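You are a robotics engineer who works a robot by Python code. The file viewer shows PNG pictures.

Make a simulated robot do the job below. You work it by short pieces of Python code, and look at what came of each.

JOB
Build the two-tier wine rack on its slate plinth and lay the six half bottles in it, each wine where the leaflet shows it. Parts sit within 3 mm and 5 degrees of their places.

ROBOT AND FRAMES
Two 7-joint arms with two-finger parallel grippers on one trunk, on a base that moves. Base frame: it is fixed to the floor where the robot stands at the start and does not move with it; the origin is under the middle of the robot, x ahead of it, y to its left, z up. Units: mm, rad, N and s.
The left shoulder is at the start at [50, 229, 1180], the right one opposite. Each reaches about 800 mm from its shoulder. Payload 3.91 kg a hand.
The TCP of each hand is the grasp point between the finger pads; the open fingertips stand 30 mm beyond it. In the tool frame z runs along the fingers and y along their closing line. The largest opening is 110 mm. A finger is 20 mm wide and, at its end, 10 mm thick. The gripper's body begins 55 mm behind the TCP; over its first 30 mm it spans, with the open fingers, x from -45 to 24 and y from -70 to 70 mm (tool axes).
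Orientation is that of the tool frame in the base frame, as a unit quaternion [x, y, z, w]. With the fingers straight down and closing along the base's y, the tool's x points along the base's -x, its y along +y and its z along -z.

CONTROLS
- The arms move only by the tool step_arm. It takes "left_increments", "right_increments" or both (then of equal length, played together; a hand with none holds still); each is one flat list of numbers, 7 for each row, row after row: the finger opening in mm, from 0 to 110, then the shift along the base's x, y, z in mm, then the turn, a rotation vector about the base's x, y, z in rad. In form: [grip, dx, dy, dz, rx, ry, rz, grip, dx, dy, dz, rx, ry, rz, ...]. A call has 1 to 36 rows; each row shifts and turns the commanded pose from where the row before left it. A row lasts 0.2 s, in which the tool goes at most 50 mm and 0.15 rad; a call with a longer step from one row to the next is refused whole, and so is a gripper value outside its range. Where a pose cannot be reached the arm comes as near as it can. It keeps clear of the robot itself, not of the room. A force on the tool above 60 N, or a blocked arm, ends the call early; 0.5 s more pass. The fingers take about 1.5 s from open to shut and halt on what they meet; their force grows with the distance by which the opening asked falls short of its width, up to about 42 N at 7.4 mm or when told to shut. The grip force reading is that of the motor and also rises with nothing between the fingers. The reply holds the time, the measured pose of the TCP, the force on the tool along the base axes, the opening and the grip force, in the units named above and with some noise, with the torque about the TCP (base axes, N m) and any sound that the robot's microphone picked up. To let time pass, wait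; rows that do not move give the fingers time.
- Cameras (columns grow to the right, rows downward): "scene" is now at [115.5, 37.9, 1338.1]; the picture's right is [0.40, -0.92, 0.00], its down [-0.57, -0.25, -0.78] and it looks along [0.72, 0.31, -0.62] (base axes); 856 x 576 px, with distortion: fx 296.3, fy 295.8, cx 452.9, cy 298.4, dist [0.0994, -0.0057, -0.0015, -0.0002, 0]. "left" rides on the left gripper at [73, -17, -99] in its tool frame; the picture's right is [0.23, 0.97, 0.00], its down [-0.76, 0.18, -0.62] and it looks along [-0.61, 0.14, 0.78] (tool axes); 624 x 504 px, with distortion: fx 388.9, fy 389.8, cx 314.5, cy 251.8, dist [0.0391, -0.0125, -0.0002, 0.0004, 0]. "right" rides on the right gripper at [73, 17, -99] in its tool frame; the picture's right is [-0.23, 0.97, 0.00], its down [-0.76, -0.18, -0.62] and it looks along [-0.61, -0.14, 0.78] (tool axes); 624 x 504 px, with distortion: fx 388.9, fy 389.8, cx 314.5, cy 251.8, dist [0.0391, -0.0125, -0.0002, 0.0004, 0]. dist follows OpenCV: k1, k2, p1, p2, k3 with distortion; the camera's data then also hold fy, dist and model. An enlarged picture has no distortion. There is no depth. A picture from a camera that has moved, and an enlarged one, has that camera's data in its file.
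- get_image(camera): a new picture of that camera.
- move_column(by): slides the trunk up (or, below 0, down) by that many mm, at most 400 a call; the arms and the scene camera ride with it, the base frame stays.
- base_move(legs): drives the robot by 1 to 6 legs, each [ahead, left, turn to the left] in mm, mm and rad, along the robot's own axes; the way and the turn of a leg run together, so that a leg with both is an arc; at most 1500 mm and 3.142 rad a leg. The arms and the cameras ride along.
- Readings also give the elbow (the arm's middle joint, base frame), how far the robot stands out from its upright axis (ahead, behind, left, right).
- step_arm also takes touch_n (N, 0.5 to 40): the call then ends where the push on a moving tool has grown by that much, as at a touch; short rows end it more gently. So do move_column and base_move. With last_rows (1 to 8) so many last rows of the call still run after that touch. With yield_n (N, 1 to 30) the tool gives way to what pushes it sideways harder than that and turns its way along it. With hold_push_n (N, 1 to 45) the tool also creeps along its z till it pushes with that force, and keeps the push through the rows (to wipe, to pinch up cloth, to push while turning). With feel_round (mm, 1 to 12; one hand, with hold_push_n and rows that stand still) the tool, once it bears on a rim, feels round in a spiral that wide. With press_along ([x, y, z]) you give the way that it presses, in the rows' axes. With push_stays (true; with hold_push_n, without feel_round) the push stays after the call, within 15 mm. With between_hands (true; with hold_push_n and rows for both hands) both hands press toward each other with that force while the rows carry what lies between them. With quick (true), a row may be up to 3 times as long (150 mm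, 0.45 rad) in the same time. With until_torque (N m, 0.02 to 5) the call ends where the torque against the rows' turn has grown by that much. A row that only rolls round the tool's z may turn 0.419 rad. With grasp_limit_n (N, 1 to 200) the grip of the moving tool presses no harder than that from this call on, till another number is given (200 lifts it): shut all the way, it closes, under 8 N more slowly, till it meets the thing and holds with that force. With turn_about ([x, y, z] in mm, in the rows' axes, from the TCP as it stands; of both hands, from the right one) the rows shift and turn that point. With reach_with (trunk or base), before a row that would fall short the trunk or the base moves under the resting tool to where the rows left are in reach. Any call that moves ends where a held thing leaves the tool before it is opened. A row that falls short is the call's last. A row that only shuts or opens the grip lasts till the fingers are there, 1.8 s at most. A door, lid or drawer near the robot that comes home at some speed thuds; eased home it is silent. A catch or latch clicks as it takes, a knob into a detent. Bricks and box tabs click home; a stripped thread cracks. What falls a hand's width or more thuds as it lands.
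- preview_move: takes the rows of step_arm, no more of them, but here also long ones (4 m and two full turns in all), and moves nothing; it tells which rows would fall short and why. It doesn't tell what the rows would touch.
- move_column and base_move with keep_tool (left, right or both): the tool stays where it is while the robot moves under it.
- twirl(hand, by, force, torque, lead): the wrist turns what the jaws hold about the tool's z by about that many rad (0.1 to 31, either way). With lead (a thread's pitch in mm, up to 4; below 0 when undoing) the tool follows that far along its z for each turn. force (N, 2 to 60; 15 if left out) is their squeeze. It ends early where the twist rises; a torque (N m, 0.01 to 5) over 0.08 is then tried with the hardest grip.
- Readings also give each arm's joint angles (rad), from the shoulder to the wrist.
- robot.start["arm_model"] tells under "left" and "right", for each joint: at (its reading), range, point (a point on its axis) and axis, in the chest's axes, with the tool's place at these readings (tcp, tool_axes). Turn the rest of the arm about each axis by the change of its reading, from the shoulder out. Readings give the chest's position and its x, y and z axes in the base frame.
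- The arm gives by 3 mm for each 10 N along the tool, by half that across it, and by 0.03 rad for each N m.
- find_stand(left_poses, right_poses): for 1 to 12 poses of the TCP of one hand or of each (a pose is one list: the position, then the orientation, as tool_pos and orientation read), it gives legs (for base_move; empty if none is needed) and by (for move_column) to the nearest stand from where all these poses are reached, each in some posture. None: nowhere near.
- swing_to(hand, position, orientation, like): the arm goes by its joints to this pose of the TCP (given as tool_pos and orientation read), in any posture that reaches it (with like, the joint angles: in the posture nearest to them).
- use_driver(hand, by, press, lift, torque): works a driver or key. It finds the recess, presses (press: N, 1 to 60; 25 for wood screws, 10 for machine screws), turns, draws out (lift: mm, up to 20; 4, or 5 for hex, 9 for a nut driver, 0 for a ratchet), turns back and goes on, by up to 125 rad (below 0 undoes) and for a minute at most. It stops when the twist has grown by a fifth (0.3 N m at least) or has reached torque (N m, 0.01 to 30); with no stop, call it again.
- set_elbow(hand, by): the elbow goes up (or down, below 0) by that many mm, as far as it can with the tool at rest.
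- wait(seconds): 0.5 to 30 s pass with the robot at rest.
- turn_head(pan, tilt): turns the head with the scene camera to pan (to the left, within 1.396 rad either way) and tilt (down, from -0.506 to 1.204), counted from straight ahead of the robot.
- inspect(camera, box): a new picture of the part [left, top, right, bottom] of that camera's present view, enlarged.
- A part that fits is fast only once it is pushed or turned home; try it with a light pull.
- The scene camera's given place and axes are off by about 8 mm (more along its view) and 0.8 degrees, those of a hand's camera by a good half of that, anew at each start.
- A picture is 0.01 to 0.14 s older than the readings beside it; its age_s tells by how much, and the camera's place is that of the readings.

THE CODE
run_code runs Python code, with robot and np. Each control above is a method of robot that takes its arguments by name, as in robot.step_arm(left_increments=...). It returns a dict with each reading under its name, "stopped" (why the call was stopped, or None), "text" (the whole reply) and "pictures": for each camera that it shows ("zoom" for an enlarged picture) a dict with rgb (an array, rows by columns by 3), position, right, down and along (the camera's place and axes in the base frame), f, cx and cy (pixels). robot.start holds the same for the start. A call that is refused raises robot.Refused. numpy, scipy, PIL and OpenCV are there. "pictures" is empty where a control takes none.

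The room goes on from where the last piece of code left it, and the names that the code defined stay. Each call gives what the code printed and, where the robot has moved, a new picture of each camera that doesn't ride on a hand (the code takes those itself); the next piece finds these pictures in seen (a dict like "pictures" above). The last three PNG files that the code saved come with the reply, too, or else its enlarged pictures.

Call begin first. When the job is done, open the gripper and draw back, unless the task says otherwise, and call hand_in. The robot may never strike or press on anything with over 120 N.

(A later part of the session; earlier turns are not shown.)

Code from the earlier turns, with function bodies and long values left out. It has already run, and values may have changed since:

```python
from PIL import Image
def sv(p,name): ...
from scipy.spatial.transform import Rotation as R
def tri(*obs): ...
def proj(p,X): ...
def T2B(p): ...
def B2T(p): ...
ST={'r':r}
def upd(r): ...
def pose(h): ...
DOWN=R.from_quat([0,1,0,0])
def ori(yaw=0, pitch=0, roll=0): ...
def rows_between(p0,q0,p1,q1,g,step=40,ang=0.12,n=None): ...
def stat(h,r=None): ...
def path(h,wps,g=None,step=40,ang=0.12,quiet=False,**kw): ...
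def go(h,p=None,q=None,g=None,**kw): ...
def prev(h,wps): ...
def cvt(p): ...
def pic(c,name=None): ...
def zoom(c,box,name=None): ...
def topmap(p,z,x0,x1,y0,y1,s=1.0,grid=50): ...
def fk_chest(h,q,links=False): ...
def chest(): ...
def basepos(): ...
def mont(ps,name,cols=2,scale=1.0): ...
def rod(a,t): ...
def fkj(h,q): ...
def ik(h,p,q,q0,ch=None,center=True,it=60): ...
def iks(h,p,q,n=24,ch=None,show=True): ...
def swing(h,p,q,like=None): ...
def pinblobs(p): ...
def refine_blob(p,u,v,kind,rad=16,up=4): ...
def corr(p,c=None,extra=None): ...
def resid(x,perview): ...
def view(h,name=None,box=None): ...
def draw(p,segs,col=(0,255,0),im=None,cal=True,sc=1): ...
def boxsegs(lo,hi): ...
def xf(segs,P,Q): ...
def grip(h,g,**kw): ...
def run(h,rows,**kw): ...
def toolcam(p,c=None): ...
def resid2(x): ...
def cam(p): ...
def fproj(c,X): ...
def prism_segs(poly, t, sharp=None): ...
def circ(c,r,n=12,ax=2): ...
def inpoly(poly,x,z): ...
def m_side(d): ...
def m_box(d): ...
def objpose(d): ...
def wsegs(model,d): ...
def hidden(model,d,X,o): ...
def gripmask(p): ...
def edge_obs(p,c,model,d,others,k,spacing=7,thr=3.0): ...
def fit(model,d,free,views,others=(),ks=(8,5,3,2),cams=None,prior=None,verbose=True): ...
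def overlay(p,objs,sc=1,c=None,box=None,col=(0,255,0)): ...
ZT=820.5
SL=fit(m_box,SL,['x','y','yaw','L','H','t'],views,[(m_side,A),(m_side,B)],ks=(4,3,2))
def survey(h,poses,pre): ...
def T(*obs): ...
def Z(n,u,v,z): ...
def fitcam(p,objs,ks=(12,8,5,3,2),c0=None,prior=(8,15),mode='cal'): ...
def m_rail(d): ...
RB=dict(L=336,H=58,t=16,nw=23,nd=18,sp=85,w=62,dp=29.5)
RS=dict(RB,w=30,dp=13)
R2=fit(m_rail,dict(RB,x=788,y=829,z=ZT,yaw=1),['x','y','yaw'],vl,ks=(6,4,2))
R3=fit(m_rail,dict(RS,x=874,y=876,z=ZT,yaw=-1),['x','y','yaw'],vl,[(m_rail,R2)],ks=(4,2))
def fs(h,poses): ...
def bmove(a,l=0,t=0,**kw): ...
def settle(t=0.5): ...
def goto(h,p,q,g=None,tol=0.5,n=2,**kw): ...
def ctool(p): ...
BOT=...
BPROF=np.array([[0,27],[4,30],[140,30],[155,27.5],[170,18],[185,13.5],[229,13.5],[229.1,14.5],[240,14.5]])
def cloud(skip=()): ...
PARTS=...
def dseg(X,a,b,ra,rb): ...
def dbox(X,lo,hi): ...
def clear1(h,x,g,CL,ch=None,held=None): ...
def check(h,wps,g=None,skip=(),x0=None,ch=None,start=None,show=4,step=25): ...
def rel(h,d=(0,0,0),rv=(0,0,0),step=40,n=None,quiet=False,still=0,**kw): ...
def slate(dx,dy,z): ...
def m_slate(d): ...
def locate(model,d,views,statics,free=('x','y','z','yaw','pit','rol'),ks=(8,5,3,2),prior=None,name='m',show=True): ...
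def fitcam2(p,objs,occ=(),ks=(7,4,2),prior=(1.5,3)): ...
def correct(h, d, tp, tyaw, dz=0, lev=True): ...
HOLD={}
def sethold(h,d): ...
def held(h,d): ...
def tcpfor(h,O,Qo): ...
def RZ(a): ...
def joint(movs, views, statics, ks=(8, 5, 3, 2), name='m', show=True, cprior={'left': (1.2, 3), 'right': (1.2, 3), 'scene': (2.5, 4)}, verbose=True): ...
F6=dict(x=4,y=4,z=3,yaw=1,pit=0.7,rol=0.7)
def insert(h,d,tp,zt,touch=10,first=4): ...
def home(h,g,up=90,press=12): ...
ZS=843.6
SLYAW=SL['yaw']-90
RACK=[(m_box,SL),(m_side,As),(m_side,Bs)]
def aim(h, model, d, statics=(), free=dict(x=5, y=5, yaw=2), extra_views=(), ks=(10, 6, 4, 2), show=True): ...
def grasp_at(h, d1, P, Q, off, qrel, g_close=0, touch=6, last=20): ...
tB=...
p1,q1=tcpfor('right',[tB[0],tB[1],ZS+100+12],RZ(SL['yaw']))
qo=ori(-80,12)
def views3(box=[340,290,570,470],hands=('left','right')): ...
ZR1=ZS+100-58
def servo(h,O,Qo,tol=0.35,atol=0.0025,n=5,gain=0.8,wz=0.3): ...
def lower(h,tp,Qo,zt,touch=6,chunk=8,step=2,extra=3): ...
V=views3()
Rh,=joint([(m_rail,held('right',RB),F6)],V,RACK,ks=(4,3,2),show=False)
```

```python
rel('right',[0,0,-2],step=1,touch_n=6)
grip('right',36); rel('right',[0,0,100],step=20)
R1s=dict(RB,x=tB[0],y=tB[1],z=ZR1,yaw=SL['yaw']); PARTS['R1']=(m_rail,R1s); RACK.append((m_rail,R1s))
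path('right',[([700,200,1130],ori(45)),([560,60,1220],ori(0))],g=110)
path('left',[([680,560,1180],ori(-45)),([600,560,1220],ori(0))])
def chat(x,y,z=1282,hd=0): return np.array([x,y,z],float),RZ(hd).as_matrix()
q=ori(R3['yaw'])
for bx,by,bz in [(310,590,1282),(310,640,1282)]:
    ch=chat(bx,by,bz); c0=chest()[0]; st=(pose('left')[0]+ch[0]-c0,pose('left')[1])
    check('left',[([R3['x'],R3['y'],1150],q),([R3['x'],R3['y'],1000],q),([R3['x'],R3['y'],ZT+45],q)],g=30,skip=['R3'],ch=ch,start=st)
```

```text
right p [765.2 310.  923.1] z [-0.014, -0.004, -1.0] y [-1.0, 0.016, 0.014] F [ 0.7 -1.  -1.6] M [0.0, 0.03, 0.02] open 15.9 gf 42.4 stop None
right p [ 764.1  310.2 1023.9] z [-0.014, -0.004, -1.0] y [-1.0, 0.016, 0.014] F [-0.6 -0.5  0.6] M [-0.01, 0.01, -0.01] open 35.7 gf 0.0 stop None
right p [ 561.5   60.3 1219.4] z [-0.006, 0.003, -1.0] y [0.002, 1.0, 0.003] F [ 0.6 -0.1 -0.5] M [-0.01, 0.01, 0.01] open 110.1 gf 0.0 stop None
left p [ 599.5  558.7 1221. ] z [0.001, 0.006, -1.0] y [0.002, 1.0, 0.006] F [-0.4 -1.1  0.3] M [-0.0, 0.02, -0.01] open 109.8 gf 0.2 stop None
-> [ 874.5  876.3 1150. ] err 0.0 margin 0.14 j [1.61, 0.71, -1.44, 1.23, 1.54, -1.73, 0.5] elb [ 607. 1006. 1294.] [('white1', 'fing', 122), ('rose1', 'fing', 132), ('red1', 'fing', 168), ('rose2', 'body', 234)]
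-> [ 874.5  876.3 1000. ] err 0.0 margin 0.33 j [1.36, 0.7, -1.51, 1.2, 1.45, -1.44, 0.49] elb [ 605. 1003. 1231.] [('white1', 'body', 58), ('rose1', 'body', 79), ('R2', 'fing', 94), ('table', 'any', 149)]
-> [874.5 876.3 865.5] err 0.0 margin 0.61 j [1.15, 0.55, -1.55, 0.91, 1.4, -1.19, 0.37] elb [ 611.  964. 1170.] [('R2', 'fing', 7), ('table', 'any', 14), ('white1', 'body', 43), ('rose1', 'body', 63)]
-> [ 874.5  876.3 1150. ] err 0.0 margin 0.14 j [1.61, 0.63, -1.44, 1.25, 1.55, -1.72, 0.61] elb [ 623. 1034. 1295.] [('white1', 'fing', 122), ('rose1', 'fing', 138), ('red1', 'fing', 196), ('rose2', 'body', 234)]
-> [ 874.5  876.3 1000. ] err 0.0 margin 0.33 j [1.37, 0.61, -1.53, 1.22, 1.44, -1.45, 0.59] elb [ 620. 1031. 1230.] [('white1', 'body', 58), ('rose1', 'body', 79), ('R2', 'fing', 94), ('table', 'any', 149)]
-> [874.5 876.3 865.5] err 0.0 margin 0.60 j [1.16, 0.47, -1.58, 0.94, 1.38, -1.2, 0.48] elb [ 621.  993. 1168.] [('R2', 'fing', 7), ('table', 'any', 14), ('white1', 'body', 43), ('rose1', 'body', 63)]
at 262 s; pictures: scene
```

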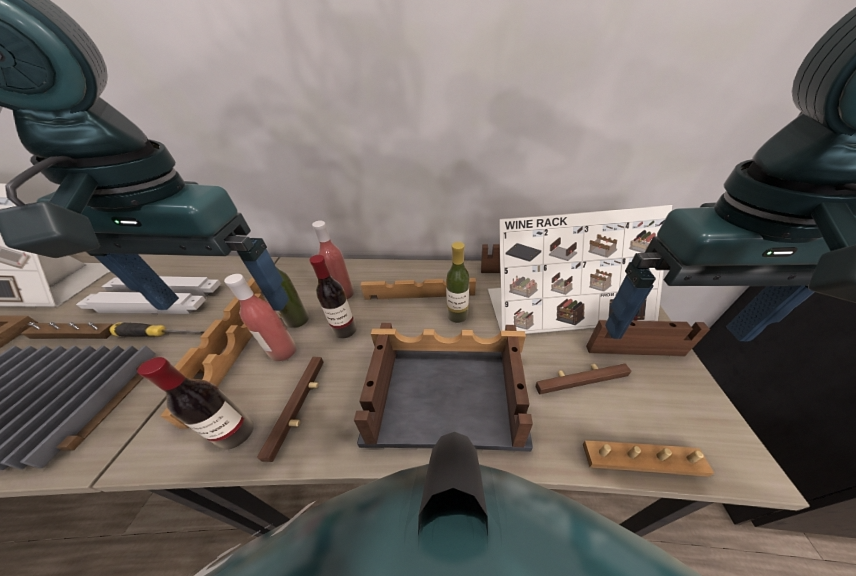

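```python
def baseto(x,y,hd=0,**kw):
    c,C_=chest(); h0=np.degrees(np.arctan2(C_[1,0],C_[0,0]))
    d=RZ(-h0).apply([x-c[0],y-c[1],0])
    legs=[]
    if np.linalg.norm(d)>2: legs.append([float(d[0]),float(d[1]),0.0])
    if abs(hd-h0)>0.6: legs.append([0,0,float(np.radians(hd-h0))])
    t0=ST['r']['time']; r=upd(robot.base_move(legs=legs,**kw))
    extra=[x for x in r['text'].split('\n') if not any(x.startswith(k) for k in ('time','left_','right_','trunk travel','robot x','stands out','chest','head pan'))]
    c,C_=chest(); print('base',c,'hd %.1f'%np.degrees(np.arctan2(C_[1,0],C_[0,0])),'dt %.1f'%(r['time']-t0),r['stopped'],extra); return r
baseto(305,590)
path('left',[([R3['x'],R3['y'],1150],q),([R3['x'],R3['y'],965],q)],g=28); settle()
d1,P,Q=aim('left',m_rail,R3,[(m_rail,R2)])
```

```text
base [ 306.6  587.8 1285.9] hd -0.5 dt 3.4 None []
left p [874.9 875.  967.1] z [0.006, 0.001, -1.0] y [0.014, 1.0, 0.001] F [-0.3  0.6 -0.3] M [-0.02, 0.04, -0.03] open 28.6 gf 0.1 stop None
x=875.62(0.16) y=876.13(0.05) yaw=-1.10(0.05) | n 189 med 0.11
  rel [  -0.     2.  -147.2] ctool-tcp [ 0.4 -0.8  0.2]
at 269 s; pictures: scene, m.png
```

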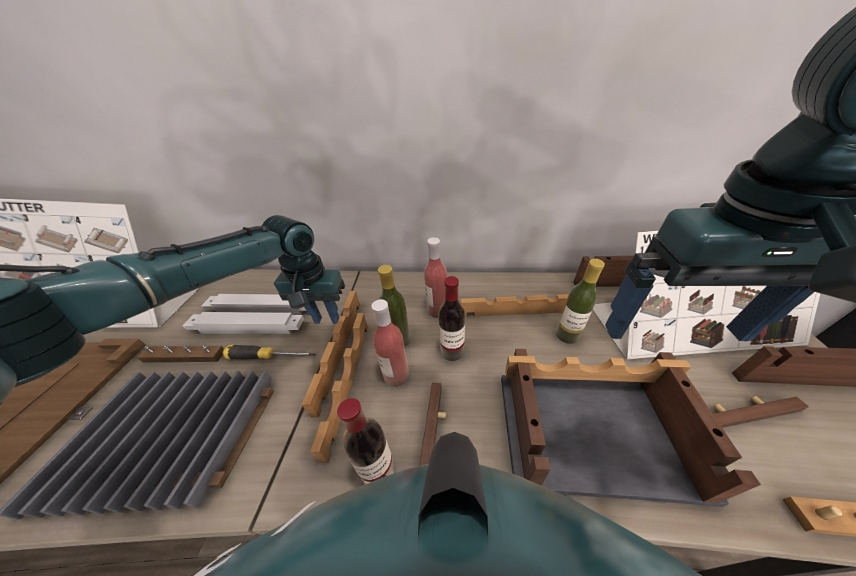

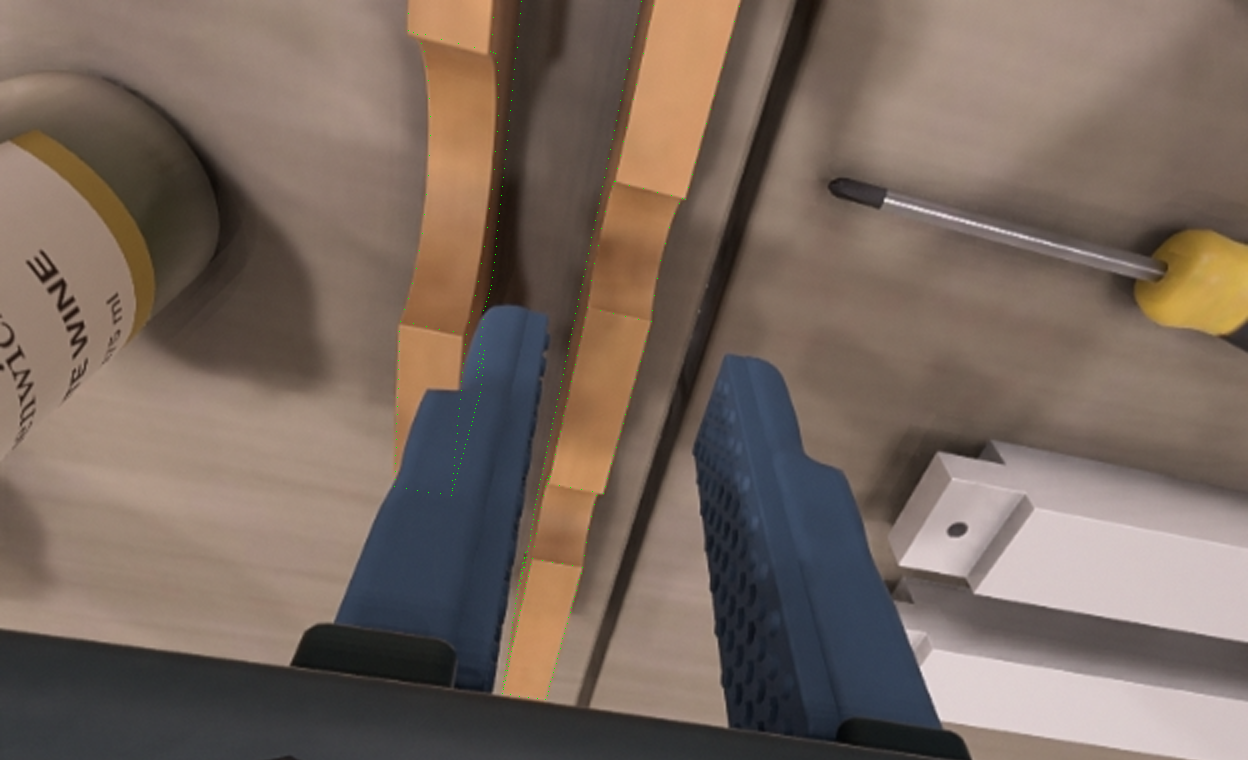

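```python
S6=view('scene','S6',[320,220,640,490])
ok=grasp_at('left',d1,P,Q,[0,0,48],DOWN,last=45)
if ok:
    rel('left',[0,0,15],step=8); settle(); stat('left')
    rel('left',[0,0,60],step=15); 
    go('left',[874,876,1170])
    del PARTS['R3']
    go('left',[760,800,1180])
sv(S6,'m')
```

```text
left p [875.9 877.8 868.8] z [0.002, 0.002, -1.0] y [0.024, 1.0, 0.002] F [-0.  -0.1 -0.2] M [-0.03, 0.02, -0.01] open 28.6 gf 0.1 stop None
  miss [0.7 0.9 0.5]
left p [876.2 877.6 869.1] z [0.004, -0.001, -1.0] y [0.016, 1.0, -0.001] F [0.  0.1 0.7] M [0.01, -0.0, 0.0] open 15.9 gf 41.7 stop None
left p [875.3 878.2 882.2] z [0.004, -0.001, -1.0] y [0.014, 1.0, -0.001] F [-0.9 -0.3 -2. ] M [0.03, 0.01, -0.01] open 15.9 gf 41.5 stop None
left p [875.3 877.7 882.3] z [0.004, -0.001, -1.0] y [0.014, 1.0, -0.001] F [-0.8 -0.6 -2.1] M [-0.01, -0.02, -0.03] open 15.9 gf 42.1 stop None
left p [875.6 877.6 944.5] z [0.004, -0.001, -1.0] y [0.014, 1.0, -0.001] F [ 0.2 -0.7 -2. ] M [-0.01, 0.0, -0.04] open 15.9 gf 42.2 stop None
left p [ 874.8  877.9 1167.7] z [0.004, -0.001, -1.0] y [0.014, 1.0, -0.001] F [-0.   0.4 -1.4] M [0.02, 0.0, 0.01] open 15.9 gf 42.2 stop None
left p [ 758.9  800.9 1180.8] z [0.004, 0.001, -1.0] y [0.014, 1.0, 0.001] F [-0.2 -0.1 -2.7] M [0.02, 0.02, 0.01] open 15.9 gf 42.5 stop None
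at 280 s; pictures: scene, m.png
```

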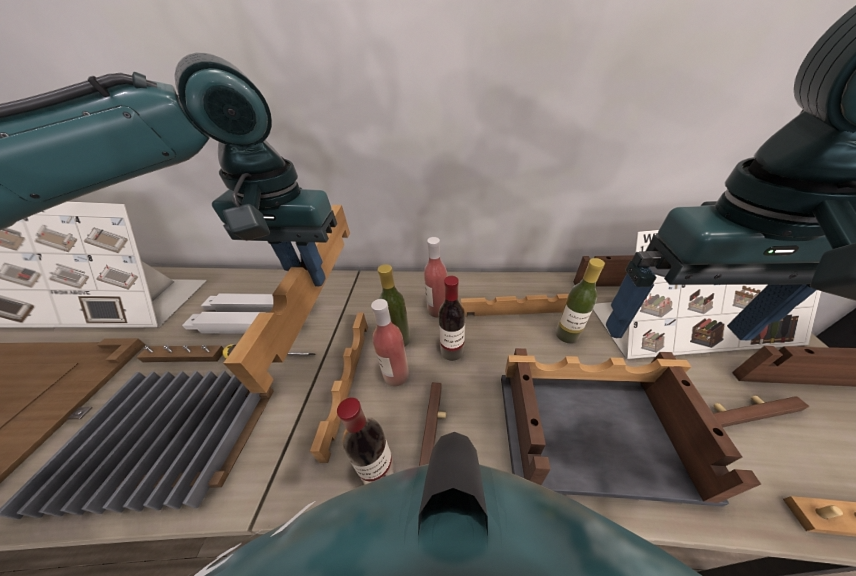

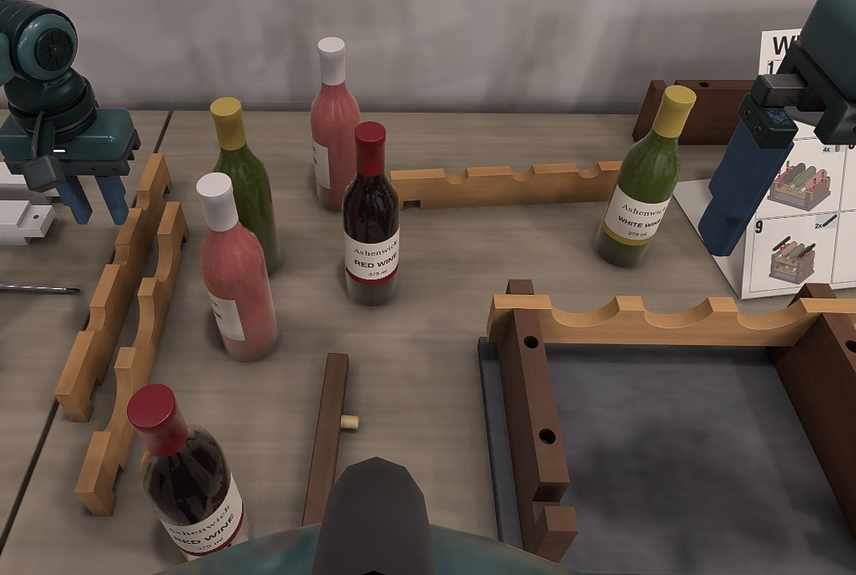

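```python
baseto(190,294)
tF=slate(-85,0,0); print(tF)
p1,q1=tcpfor('left',[tF[0],tF[1],ZS+100+14],RZ(SL['yaw']-180))
qo=ori(80,12)
check('left',[([640,420,1170],q1),([p1[0],p1[1],1100],q1),(p1,q1),(p1-[0,0,72],q1)])
check('right',[([560,0,1160],ori(45)),([560,40,1080],qo)])
path('left',[([640,420,1170],q1),([p1[0],p1[1],1100],q1)])
goto('left',p1,q1)
path('right',[([560,0,1160],ori(45)),([560,40,1080],qo)]); settle()
V=views3([340,270,570,450])
Rh,=joint([(m_rail,held('left',RS),F6)],V,RACK,ks=(12,8,5,3,2))
```

```text
base [ 188.8  295.6 1284.6] hd -0.4 dt 3.2 None []
[594.8 311.4   0. ]
-> [ 640.  420. 1170.] err 0.0 margin 0.21 j [1.6, 0.6, -1.37, 1.76, 1.64, -1.78, -0.41] elb [ 508.  682. 1296.] [('red1', 'upper', 188), ('B', 'fing', 196), ('R1', 'fing', 223), ('red2', 'body', 237)]
-> [ 594.8  310.5 1100. ] err 0.0 margin 0.25 j [1.5, 0.33, -1.47, 1.78, 1.52, -1.66, -0.13] elb [ 540.  605. 1264.] [('B', 'fing', 171), ('red1', 'upper', 172), ('A', 'fing', 172), ('R1', 'fing', 197)]
-> [ 594.8  310.5 1006.4] err 0.0 margin 0.38 j [1.35, 0.33, -1.59, 1.74, 1.35, -1.52, -0.16] elb [ 533.  604. 1218.] [('A', 'fing', 122), ('B', 'fing', 124), ('slate', 'fing', 133), ('red1', 'upper', 137)]
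-> [594.8 310.5 934.4] err 0.0 margin 0.53 j [1.24, 0.31, -1.68, 1.65, 1.23, -1.4, -0.19] elb [ 525.  597. 1183.] [('slate', 'fing', 62), ('B', 'cam', 82), ('table', 'any', 83), ('A', 'body', 94)]
-> [ 560.    0. 1160.] err 0.0 margin 0.16 j [1.58, 1.21, -1.35, 2.11, 1.69, -1.76, 0.12] elb [ 362. -218. 1290.] [('A', 'fing', 220), ('C', 'fing', 283), ('R1', 'fing', 294), ('slate', 'fing', 304)]
-> [ 560.   40. 1080.] err 0.0 margin 0.31 j [1.37, 1.25, -1.41, 2.16, 1.6, -1.4, -0.5] elb [ 351. -222. 1265.] [('A', 'fing', 156), ('R1', 'fing', 193), ('capR', 'fing', 222), ('table', 'any', 228)]
left p [ 594.8  312.4 1105.6] z [0.0, 0.0, -1.0] y [1.0, -0.018, 0.0] F [-0.1  0.5 -2.6] M [0.01, -0.02, 0.01] open 15.9 gf 41.9 stop None
left p [ 597.   312.6 1005.6] z [-0.003, -0.002, -1.0] y [1.0, -0.009, -0.003] F [-0.3 -0.2 -2.3] M [-0.01, 0.01, -0.01] open 15.9 gf 41.8 stop None
right p [ 560.4   38.8 1084.5] z [0.034, 0.208, -0.978] y [-0.985, 0.174, 0.003] F [ 1.2  0.3 -0.4] M [-0.03, -0.03, 0.0] open 110.1 gf 0.1 stop None
 cams [[-0.7, -1.9, -1.1, 2.4, -2.0, 1.3], [-1.6, -0.5, 0.5, 2.5, -0.3, 0.7], [1.7, -0.2, 1.5, -1.6, -0.4, -0.3]] med 0.28 n 1609
   x=595.99(0.12) y=310.79(0.12) z=957.20(0.19) yaw=-90.58(0.05) pit=0.10(0.08) rol=-0.05(0.08)
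at 295 s; pictures: scene, m.png
```

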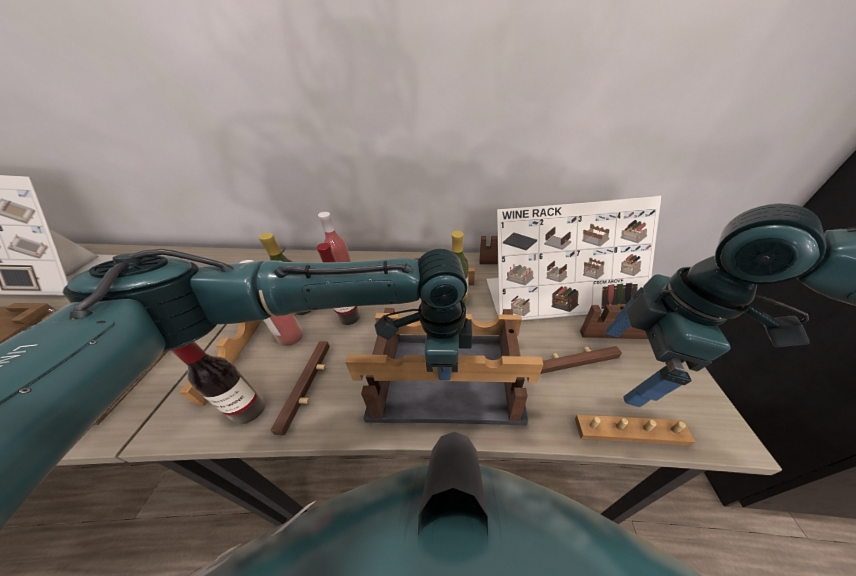

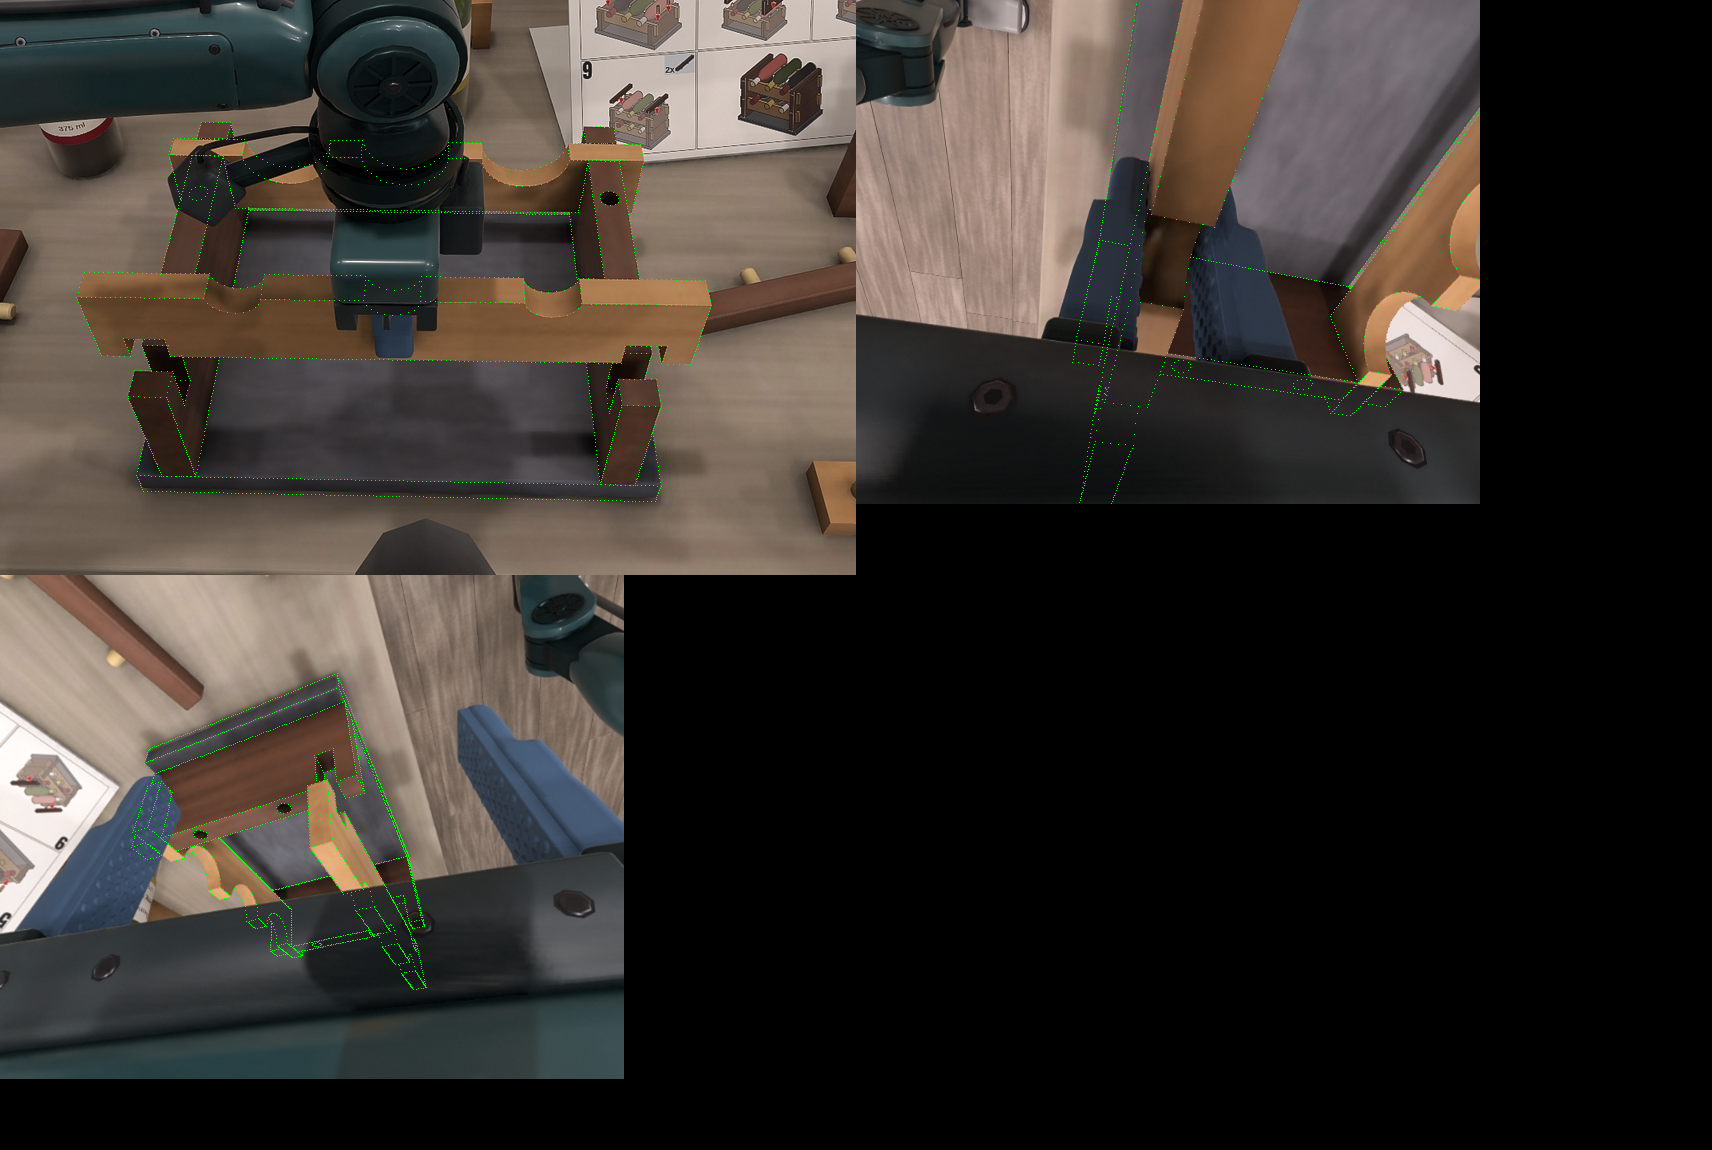

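```python
sethold('left',Rh); Qf=RZ(SL['yaw']-180)
servo('left',[tF[0],tF[1],ZS+103],Qf,n=3,gain=0.5)
V=views3([340,270,570,450])
Rh,=joint([(m_rail,held('left',RS),F6)],V,RACK,ks=(4,3,2),show=False)
sethold('left',Rh)
rem=lower('left',tF,Qf,ZR1)
Image.fromarray(view('scene',None,[340,270,570,450])['rgb']).save('m.png')
```

```text
servo 2 [ 1.  -0.6 -0.1] [-3.   0.8  4.7] F [-0.3  0.4 -2.9]
 cams [[-1.2, -2.0, -1.4, 2.5, -2.9, 1.4], [-0.3, -1.4, 0.5, 3.4, 2.2, 1.0], [1.2, -0.4, 2.1, -3.3, -1.4, 0.1]] med 0.28 n 1509
   x=595.07(0.12) y=312.05(0.12) z=946.88(0.22) yaw=-91.05(0.06) pit=0.15(0.09) rol=0.17(0.10)
   rem 51.4 exy [-0.7  0.6] F [-0.2  0.3 -1.2] M [-0.01, 0.01, -0.01] None
   rem 44.6 exy [-0.5 -0.6] F [-0.1  0.2 -1.7] M [-0.01, -0.03, -0.02] None
   rem 35.4 exy [-0.  -0.9] F [ 0.8  0.7 -1.5] M [-0.02, -0.0, 0.09] None
   rem 28.4 exy [-0.1  1.1] F [ 0.4 -0.6 -1.2] M [-0.04, -0.05, 0.11] None
   rem 22.3 exy [0.2 1.2] F [-0.8 -0.2 -0.3] M [0.03, 0.02, 0.08] None
   rem 12.1 exy [ 0.  -0.4] F [-0.8  0.1 -2.6] M [-0.02, -0.0, 0.01] None
   rem 4.8 exy [ 0.3 -0.5] F [-0.2  1.2 -1.7] M [0.0, -0.02, 0.02] None
  >> stopped in row 4 (left hand): the force on the tool changed by as much as was asked; the commanded pose now lies on the row's line, as far along as the tool got
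   rem -0.7 exy [0.  0.2] F [-0.6 -0.3  1.1] M [0.01, -0.04, -0.02] stopped in row 4 (left hand): the force on the tool changed by as much as was asked; the commanded pose now lies on the row's line, as far along as the tool got
at 308 s; pictures: scene, m.png
```

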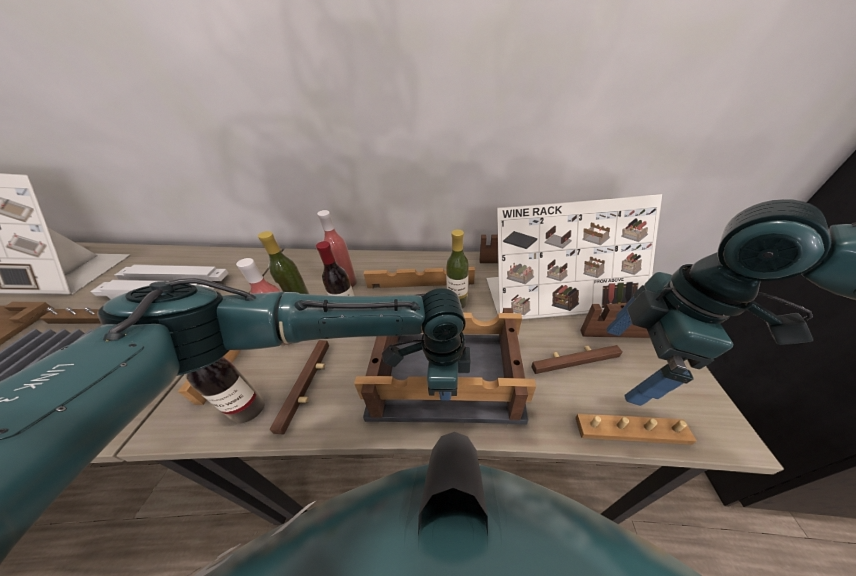

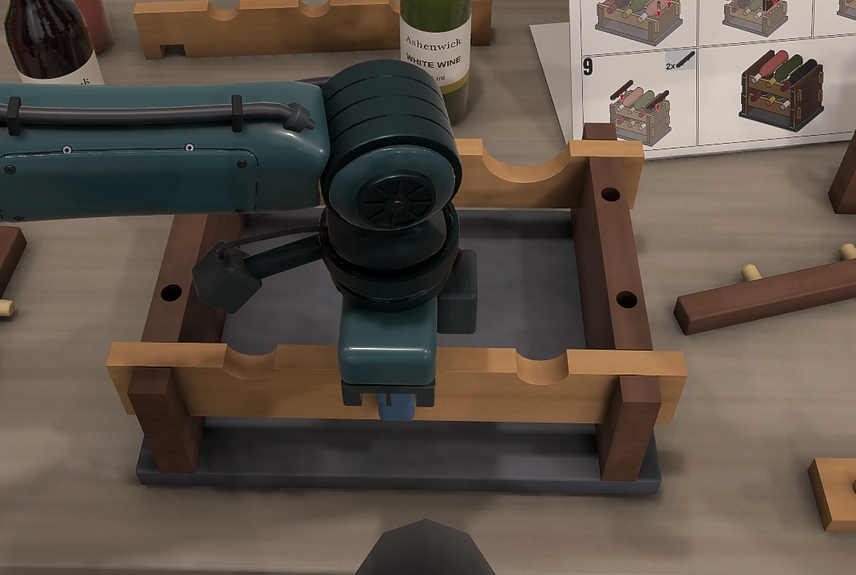

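```python
grip('left',36); rel('left',[0,0,100],step=20)
R3s=dict(RS,x=tF[0],y=tF[1],z=ZR1,yaw=SL['yaw']); PARTS['R3']=(m_rail,R3s); RACK.append((m_rail,R3s))
path('right',[([560,0,1160],ori(45)),([520,-40,1200],ori(0))])
path('left',[([600,400,1160],ori(-90))],g=100)
PHI=30
def qpick(az,phi=PHI): return ori(az+180,-(90-phi))
def ppick(n,az,back=0,s=90,phi=PHI,up=0):
    z=qpick(az,phi).apply([0,0,1]); hz=np.array([np.cos(np.radians(az)),np.sin(np.radians(az)),0])
    return np.array([*BOT[n],ZT+s+up])-z*19-hz*back
print(ST['r']['left_joint angles'])
for az in (0,20,40):
    print('az',az); iks('left',ppick('red1',az),qpick(az),n=30)
def qplace(roll=0,phi=PHI): return RZ(SLYAW)*R.from_euler('x',roll,degrees=True)*ori(0,phi)
print(qplace(20).apply([0,0,1]))
print('place'); iks('left',slate(35,85,944)-qplace(20).apply([0,0,19]),qplace(20),n=30)
```

```text
left p [ 594.8  314.2 1037.3] z [-0.008, -0.006, -1.0] y [1.0, -0.016, -0.008] F [-0.6  0.4 -1. ] M [0.02, 0.0, 0.01] open 36.0 gf 0.1 stop None
right p [ 518.7  -39.6 1200. ] z [0.0, 0.002, -1.0] y [-0.006, 1.0, 0.002] F [ 0.  -0.2  0.2] M [-0.02, 0.01, -0.02] open 110.1 gf 0.1 stop None
left p [ 598.6  398.5 1157.4] z [0.004, -0.002, -1.0] y [1.0, 0.005, 0.004] F [-0.1 -0.4 -0.2] M [-0.02, -0.0, -0.02] open 99.5 gf 0.0 stop None
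[1.567, 0.599, -1.353, 1.911, 1.641, -1.772, -0.243]
az 0
   [-0.38, 0.26, 0.51, 1.92, -2.26, 0.72, -0.55] margin 0.60 elbow [ 146.4  613.6 1000.2]
   [0.91, 1.49, -1.9, 1.92, -0.86, -0.63, -0.78] margin 0.60 elbow [ 271.7  831.3 1251.1]
   [0.14, 1.49, -1.08, 1.92, -0.84, -0.58, -0.86] margin 0.60 elbow [ 256.8  831.3 1240.8]
   [0.61, 1.5, -1.58, 1.92, 2.29, 0.61, 2.33] margin 0.57 elbow [ 266.   831.4 1247.2]
   [0.11, 1.48, -1.05, 1.92, 2.3, 0.58, 2.28] margin 0.56 elbow [ 256.2  831.2 1240.3]
   [-0.34, 1.43, -0.55, 1.92, 2.33, 0.52, 2.19] margin 0.53 elbow [ 239.7  829.7 1227.7]
   [-0.29, 0.12, 0.61, 1.92, 0.87, -0.85, 2.43] margin 0.52 elbow [168.2 572.3 984.2]
   [-0.64, 0.99, 0.08, 1.92, -0.09, -0.29, -2.06] margin 0.51 elbow [ 156.2  784.9 1136. ]
   [2.9, 1.69, 2.47, 1.92, -0.82, -0.54, -0.92] margin 0.06 elbow [ 245.2  830.4 1232.1]
   [2.9, 1.69, 2.47, 1.92, 2.32, 0.54, 2.22] margin 0.06 elbow [ 245.2  830.4 1232. ]
   [1.49, 0.11, 2.52, 1.92, 2.81, 1.6, -2.61] margin 0.04 elbow [ 544.1  566.8 1240.7]
az 20
   [0.74, 1.38, -1.69, 2.01, -0.44, -1.01, -0.99] margin 0.50 elbow [ 291.5  824.5 1224.1]
   [0.17, 1.36, -1.06, 2.01, -0.44, -0.96, -1.12] margin 0.50 elbow [ 265.1  823.4 1204.1]
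   [-0.46, 1.03, -0.2, 2.01, -0.38, -0.8, -1.6] margin 0.50 elbow [ 186.1  787.7 1127.5]
   [-0.49, 0.65, 0.08, 2.01, -0.2, -0.68, -2.16] margin 0.50 elbow [ 142.4  714.  1056.9]
   [0.67, 1.38, -1.62, 2.01, 2.7, 1.01, 2.13] margin 0.16 elbow [ 288.6  824.6 1221.9]
   [-0.2, 1.27, -0.61, 2.01, 2.71, 0.91, 1.87] margin 0.15 elbow [ 236.7  817.1 1179.8]
   [1.36, -0.28, 2.39, 2.01, 0.18, -1.36, 0.95] margin 0.12 elbow [ 530.5  449.8 1204. ]
   [-0.19, -0.16, 0.62, 2.01, -2.8, 0.77, -0.41] margin 0.07 elbow [195.3 487.4 977.4]
   [2.96, 1.86, 2.5, 2.01, -0.43, -0.91, -1.25] margin 0.00 elbow [ 239.6  818.  1182.6]
   [2.97, 1.86, 2.49, 2.01, 2.71, 0.91, 1.89] margin 0.00 elbow [ 239.8  818.1 1182.7]
az 40
   [0.77, 1.22, -1.64, 2.01, -0.17, -1.4, -0.99] margin 0.51 elbow [ 326.7  807.8 1191.7]
   [-0.32, 0.51, -0.05, 2.01, 2.68, 1.07, 1.19] margin 0.19 elbow [ 174.2  675.7 1019.6]
   [-0.22, 0.88, -0.37, 2.01, 2.75, 1.23, 1.57] margin 0.11 elbow [ 214.9  758.8 1080.8]
   [1.47, -0.39, 2.52, 2.01, 0.48, -0.99, 0.92] margin 0.02 elbow [ 527.2  416.3 1237.7]
   [0.08, 1.12, -0.82, 2.01, 2.85, 1.33, 1.87] margin 0.01 elbow [ 266.9  797.1 1137.3]
   [1.46, -0.4, 2.51, 2.01, -2.66, 0.99, -2.21] margin 0.01 elbow [ 525.7  413.4 1235.4]
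[ 0.5  0.3 -0.8]
place
   [1.46, 0.3, -1.97, 1.62, -2.3, 1.4, -1.69] margin 0.56 elbow [ 538.3  597.  1241.2]
   [1.23, 0.36, -1.68, 1.62, 0.64, -1.55, 1.28] margin 0.45 elbow [ 519.6  612.7 1182.4]
   [0.58, 0.14, -0.81, 1.62, -0.09, -1.75, 0.61] margin 0.26 elbow [ 419.8  551.4 1031.4]
   [0.4, -0.09, -0.52, 1.62, 2.73, 1.67, -2.82] margin 0.14 elbow [ 374.2  485.  1005.7]
at 315 s; pictures: scene
```

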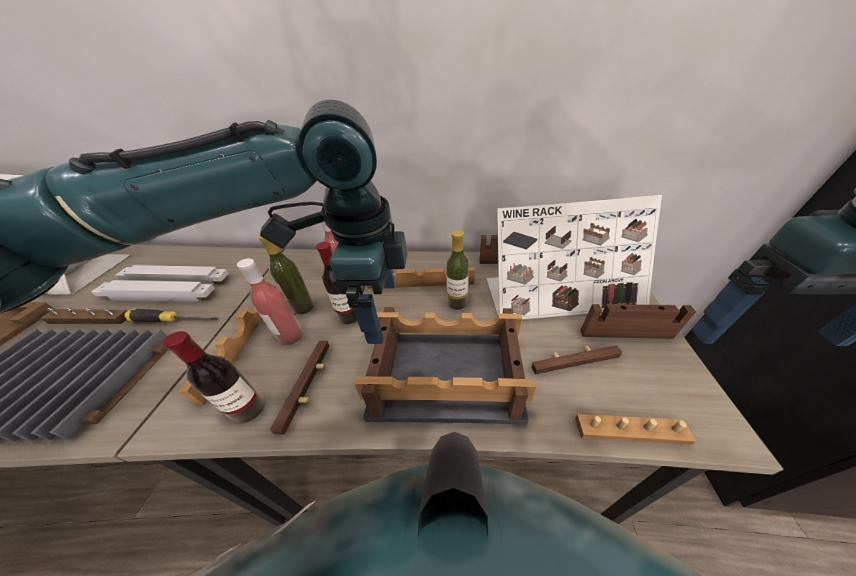

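```python
def oriway(h,x0,x1,p0,p1,n=6,ch=None):
    c,C_=ch or chest(); W=[]
    for i in range(1,n+1):
        P,M,_,_=fkj(h,np.array(x0)+(np.array(x1)-np.array(x0))*i/n)
        W.append((np.array(p0,float)+(np.array(p1,float)-np.array(p0))*i/n,R.from_matrix(C_@M)))
    return W
def bottle_caps(phi=PHI,s=90,zoff=19):
    a=np.array([np.cos(np.radians(phi)),0,-np.sin(np.radians(phi))]); g=np.array([0,0,zoff])
    t=np.linspace(0,2*np.pi,12,endpoint=False); u=np.array([0,1.,0]); w=np.cross(a,u); pts=[]
    for z in np.arange(0,241,12.): 
        r_=np.interp(z,*BPROF.T); pts.append(g+a*(z-s)+r_*(np.cos(t)[:,None]*u+np.sin(t)[:,None]*w))
    return np.concatenate(pts)
from scipy.spatial import cKDTree
def heldcheck(h,wps,pts,start=None,skip=(),ch=None,step=25):
    CL=cloud(skip); c,C_=ch or chest(); trees={n:cKDTree(X) for n,X in CL.items()}; p,q=start or pose(h)
    for w in wps:
        p1=np.array(w[0],float) if w[0] is not None else p; q1=w[1] if len(w)>1 and w[1] is not None else q
        rv=(q1*q.inv()).as_rotvec(); n=max(1,int(np.ceil(max(np.linalg.norm(p1-p)/step,np.linalg.norm(rv)/0.12)))); best={}
        for i in range(1,n+1):
            X=p+(p1-p)*i/n+(R.from_rotvec(rv*i/n)*q).apply(pts)
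            ds={nm:t.query(X)[0].min() for nm,t in trees.items()}
            ds['torso']=np.linalg.norm((X-c)[:,:2],axis=1).min()-170; ds['table']=X[:,2].min()-ZT
            for nm,d_ in ds.items(): best[nm]=min(best.get(nm,1e9),d_)
        print('   held ->',p1,[(nm,int(d_)) for nm,d_ in sorted(best.items(),key=lambda kv:kv[1])[:4]]); p,q=p1,q1
az=15; qp=qpick(az); pp=ppick('red1',az)
xp,e,m,el=ik('left',pp,qp,[0.74,1.38,-1.69,2.01,-0.44,-1.01,-0.99]); print(xp,e,m,el)
phigh=np.array([600,640,1170.])
xh,e,m,el=ik('left',phigh,qp,xp); print(xh,e,m,el)
W=oriway('left',ST['r']['left_joint angles'],xh,pose('left')[0],phigh,4)
W+=[(ppick('red1',az,back=75,up=200),qp),(ppick('red1',az,back=75,up=20),qp),(ppick('red1',az,back=60),qp)]
x=check('left',W,g=100)
check('left',[(pp,qp)],g=100,x0=x,start=W[-1],skip=['red1'])
prev('left',W+[(pp,qp)])
```

```text
[ 0.5  1.4 -1.5  2.  -0.5 -0.9 -1. ] 1.642198039936112e-13 0.5157364802297402 [ 277.1  827.1 1226.4]
[ 0.9  1.6 -1.   2.5  0.5 -1.3 -1.7] 20.409637647845464 0.0 [ 256.2  834.1 1284.7]
-> [ 598.9  458.9 1160.5] err 0.0 margin 0.27 j [1.55, 0.87, -1.32, 2.15, 1.46, -1.66, -0.5] elb [ 457.  746. 1283.] [('B', 'fing', 174), ('R3', 'fing', 177), ('red1', 'upper', 181), ('R1', 'fing', 212)]
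-> [ 599.3  519.3 1163.7] err 0.0 margin 0.16 j [1.55, 1.1, -1.35, 2.35, 1.21, -1.58, -0.81] elb [ 398.  791. 1283.] [('red1', 'fing', 167), ('B', 'fing', 172), ('R3', 'fing', 173), ('R1', 'fing', 227)]
-> [ 599.6  579.6 1166.8] err 0.0 margin 0.02 j [1.53, 1.32, -1.44, 2.49, 0.87, -1.5, -1.19] elb [ 337.  819. 1282.] [('red1', 'fing', 102), ('R3', 'fing', 186), ('B', 'fing', 193), ('rose1', 'fing', 223)]
-> [ 600.  640. 1170.] err 20.9 margin 0.00 j [1.47, 1.56, -1.55, 2.51, 0.45, -1.32, -1.66] elb [ 266.  833. 1281.] [('red1', 'fing', 78), ('rose1', 'fing', 196), ('R3', 'fing', 226), ('B', 'fing', 230)]
-> [ 517.7  702.  1120. ] err 70.5 margin 0.00 j [1.33, 2.08, -1.77, 2.51, 0.13, -0.81, -1.65] elb [ 110.  805. 1311.] [('red1', 'fing', 40), ('rose1', 'fing', 184), ('R3', 'body', 233), ('R2', 'fing', 235)]
-> [517.7 702.  940. ] err 49.8 margin 0.00 j [1.37, 1.52, -2.51, 2.22, -0.66, -1.09, -0.89] elb [ 264.  833. 1262.] [('red1', 'fing', 36), ('capL', 'fing', 75), ('table', 'any', 95), ('R2', 'fing', 116)]
-> [532.2 705.9 920. ] err 0.0 margin 0.05 j [1.34, 1.42, -2.52, 2.13, -0.65, -1.11, -0.8] elb [ 295.  828. 1254.] [('red1', 'fing', 37), ('capL', 'fing', 55), ('table', 'any', 75), ('R2', 'fing', 95)]
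-> [590.1 721.4 920. ] err 0.0 margin 0.07 j [1.41, 1.34, -2.46, 2.0, -0.52, -0.98, -0.81] elb [ 320.  823. 1254.] [('R2', 'fing', 47), ('capL', 'fing', 55), ('table', 'any', 75), ('rose1', 'fing', 145)]
left hand would fall short: row 7, 8, 9, 10, 11, 12, 13 (row 7: joint 4 at its end (1 is at the shoulder); short by 10.0 mm and 0.105 rad; another posture of the arm reaches the last pose; with reach_with the robot looks for a place from which the rows are in reach)
at 315 s; pictures: scene
```

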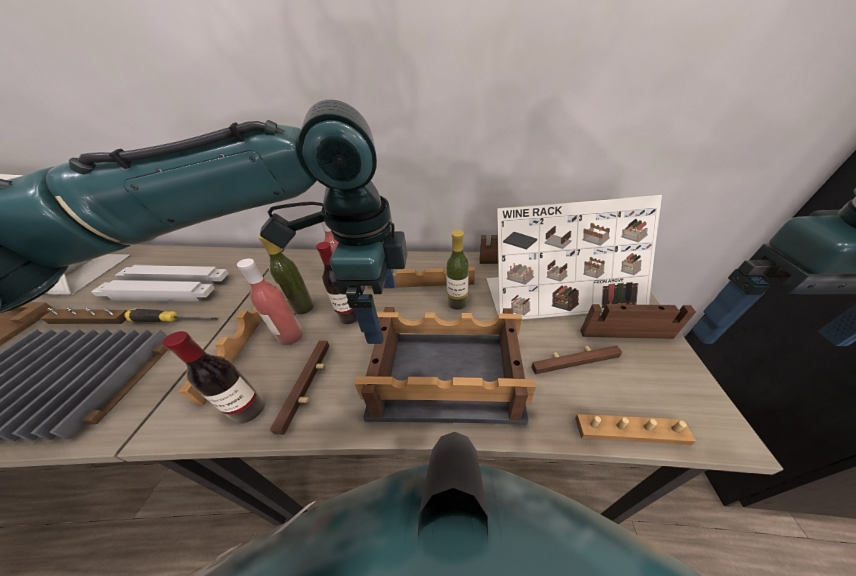

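```python
baseto(60,300)
az=12; qp=qpick(az); pp=ppick('red1',az)
xp,e,m,el=ik('left',pp,qp,[0.74,1.38,-1.69,2.01,-0.44,-1.01,-0.99]); print(xp,e,m,el)
phigh=ppick('red1',az,back=85,up=170)
xh,e,m,el=ik('left',phigh,qp,xp); print(xh,e,m,el)
W=oriway('left',ST['r']['left_joint angles'],xh,pose('left')[0],phigh,4)
W+=[(ppick('red1',az,back=75,up=20),qp),(ppick('red1',az,back=65),qp)]
x=check('left',W,g=100)
check('left',[(pp,qp)],g=100,x0=x,start=W[-1],skip=['red1'])
r=prev('left',W+[(pp,qp)])
```

```text
base [  60.3  299.4 1282. ] hd -0.5 dt 1.8 None []
[ 0.8  1.2 -1.4  1.6 -0.3 -0.7 -1.3] 1.0963320343630558e-13 0.8665745087619099 [ 211.3  806.1 1185.5]
[ 0.9  1.6 -1.3  2.3  0.2 -0.8 -1.6] 1.2342640130164864e-13 0.2293885860270426 [ 118.1  838.5 1286.4]
-> [ 480.8  479.  1140.5] err 0.0 margin 0.27 j [1.51, 0.93, -1.35, 2.17, 1.38, -1.59, -0.47] elb [ 315.  763. 1273.] [('B', 'fing', 185), ('R3', 'fing', 189), ('red1', 'fing', 247), ('table', 'any', 273)]
-> [ 489.4  554.2 1123.6] err 0.0 margin 0.17 j [1.44, 1.21, -1.43, 2.34, 1.02, -1.42, -0.78] elb [ 242.  810. 1269.] [('red1', 'fing', 183), ('B', 'fing', 185), ('R3', 'fing', 187), ('table', 'any', 245)]
-> [ 498.1  629.4 1106.8] err 0.0 margin 0.13 j [1.36, 1.45, -1.55, 2.39, 0.59, -1.19, -1.17] elb [ 172.  833. 1270.] [('red1', 'fing', 104), ('R3', 'fing', 189), ('B', 'fing', 192), ('capL', 'fing', 226)]
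-> [ 506.8  704.6 1090. ] err 0.0 margin 0.13 j [1.27, 1.63, -1.66, 2.28, 0.18, -0.85, -1.61] elb [ 115.  839. 1280.] [('red1', 'fing', 75), ('R3', 'fing', 197), ('B', 'fing', 204), ('R2', 'fing', 221)]
-> [516.5 706.7 940. ] err 0.0 margin 0.26 j [1.02, 1.35, -1.85, 1.95, -0.37, -0.84, -1.09] elb [ 187.  825. 1232.] [('red1', 'fing', 48), ('capL', 'fing', 75), ('table', 'any', 95), ('R2', 'fing', 113)]
-> [526.3 708.8 920. ] err 0.0 margin 0.65 j [1.0, 1.29, -1.86, 1.86, -0.4, -0.83, -1.04] elb [ 200.  819. 1220.] [('red1', 'fing', 41), ('capL', 'fing', 55), ('table', 'any', 75), ('R2', 'fing', 96)]
-> [589.9 722.3 920. ] err 0.0 margin 0.72 j [1.07, 1.17, -1.83, 1.65, -0.29, -0.7, -1.1] elb [ 233.  805. 1211.] [('R2', 'fing', 45), ('capL', 'fing', 55), ('table', 'any', 75), ('rose1', 'fing', 147)]
every row is in reach
at 317 s; pictures: scene
```

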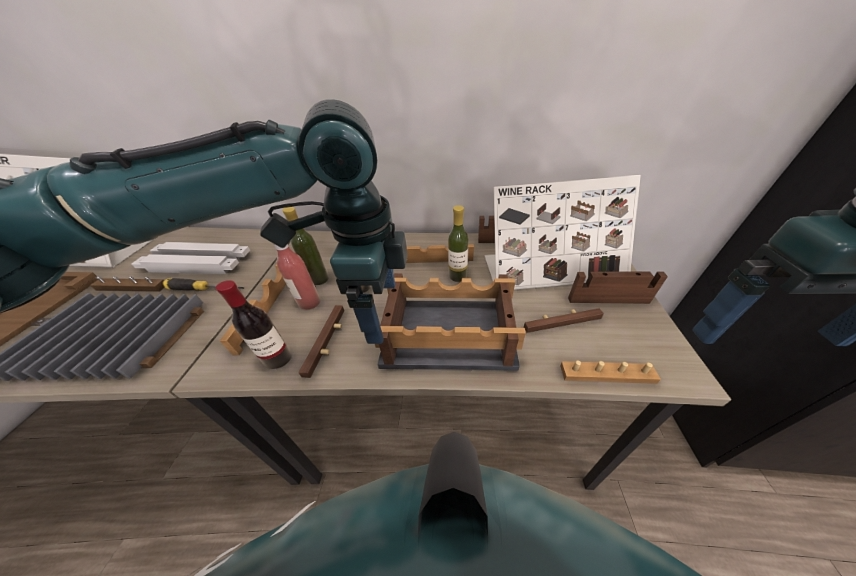

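```python
path('left',W,g=100); settle()
print(ST['r']['left_joint angles'])
def bottle_sil(c,O,a):
    # silhouette segments of the bottle for camera c
    u=np.cross(a,O-c['position']); u/=np.linalg.norm(u); w=np.cross(u,a); 
    if w@(c['position']-O)<0: w=-w
    D=(c['position']-O)@w; hz=(c['position']-O)@a; S=[]
    for (z0,z1,r_) in [(8,135,30.),(190,226,13.6)]:
        cs=r_/D; sn=np.sqrt(1-cs*cs)
        for sg in(-1,1):
            o=r_*(cs*w+sg*sn*u); S.append((O+a*z0+o,O+a*z1+o))
    return np.array(S)
def ring(O,a,z,r_,n=16):
    u=np.cross(a,[0.3,0.9,0.1]);u/=np.linalg.norm(u);w=np.cross(a,u);t=np.linspace(0,2*np.pi,n+1)
    P=O+a*z+r_*(np.cos(t)[:,None]*u+np.sin(t)[:,None]*w); return np.stack([P[:-1],P[1:]],1)
def draw_bottle(p,O,a,im=None,sc=1):
    c=cam(p); S=list(bottle_sil(c,O,a))+list(ring(O,a,240,14.5))+list(ring(O,a,0,27))+list(ring(O,a,195,13.6))
    return draw(c,S,im=im,cal=False,sc=sc)
v=view('left'); vs=view('scene',None,[150,230,400,400])
O=np.array([*BOT['red1'],ZT]); UP=np.array([0,0,1.])
mont([draw_bottle(v,O,UP),draw_bottle(vs,O,UP)],'m')
```

```text
left p [522.3 708.3 920. ] z [0.846, 0.184, -0.5] y [0.212, -0.977, -0.002] F [-0.1 -0.8  0. ] M [0.02, 0.01, 0.02] open 99.5 gf 0.0 stop None
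[0.965, 1.292, -1.824, 1.876, -0.4, -0.841, -1.051]
at 322 s; pictures: scene, m.png
```

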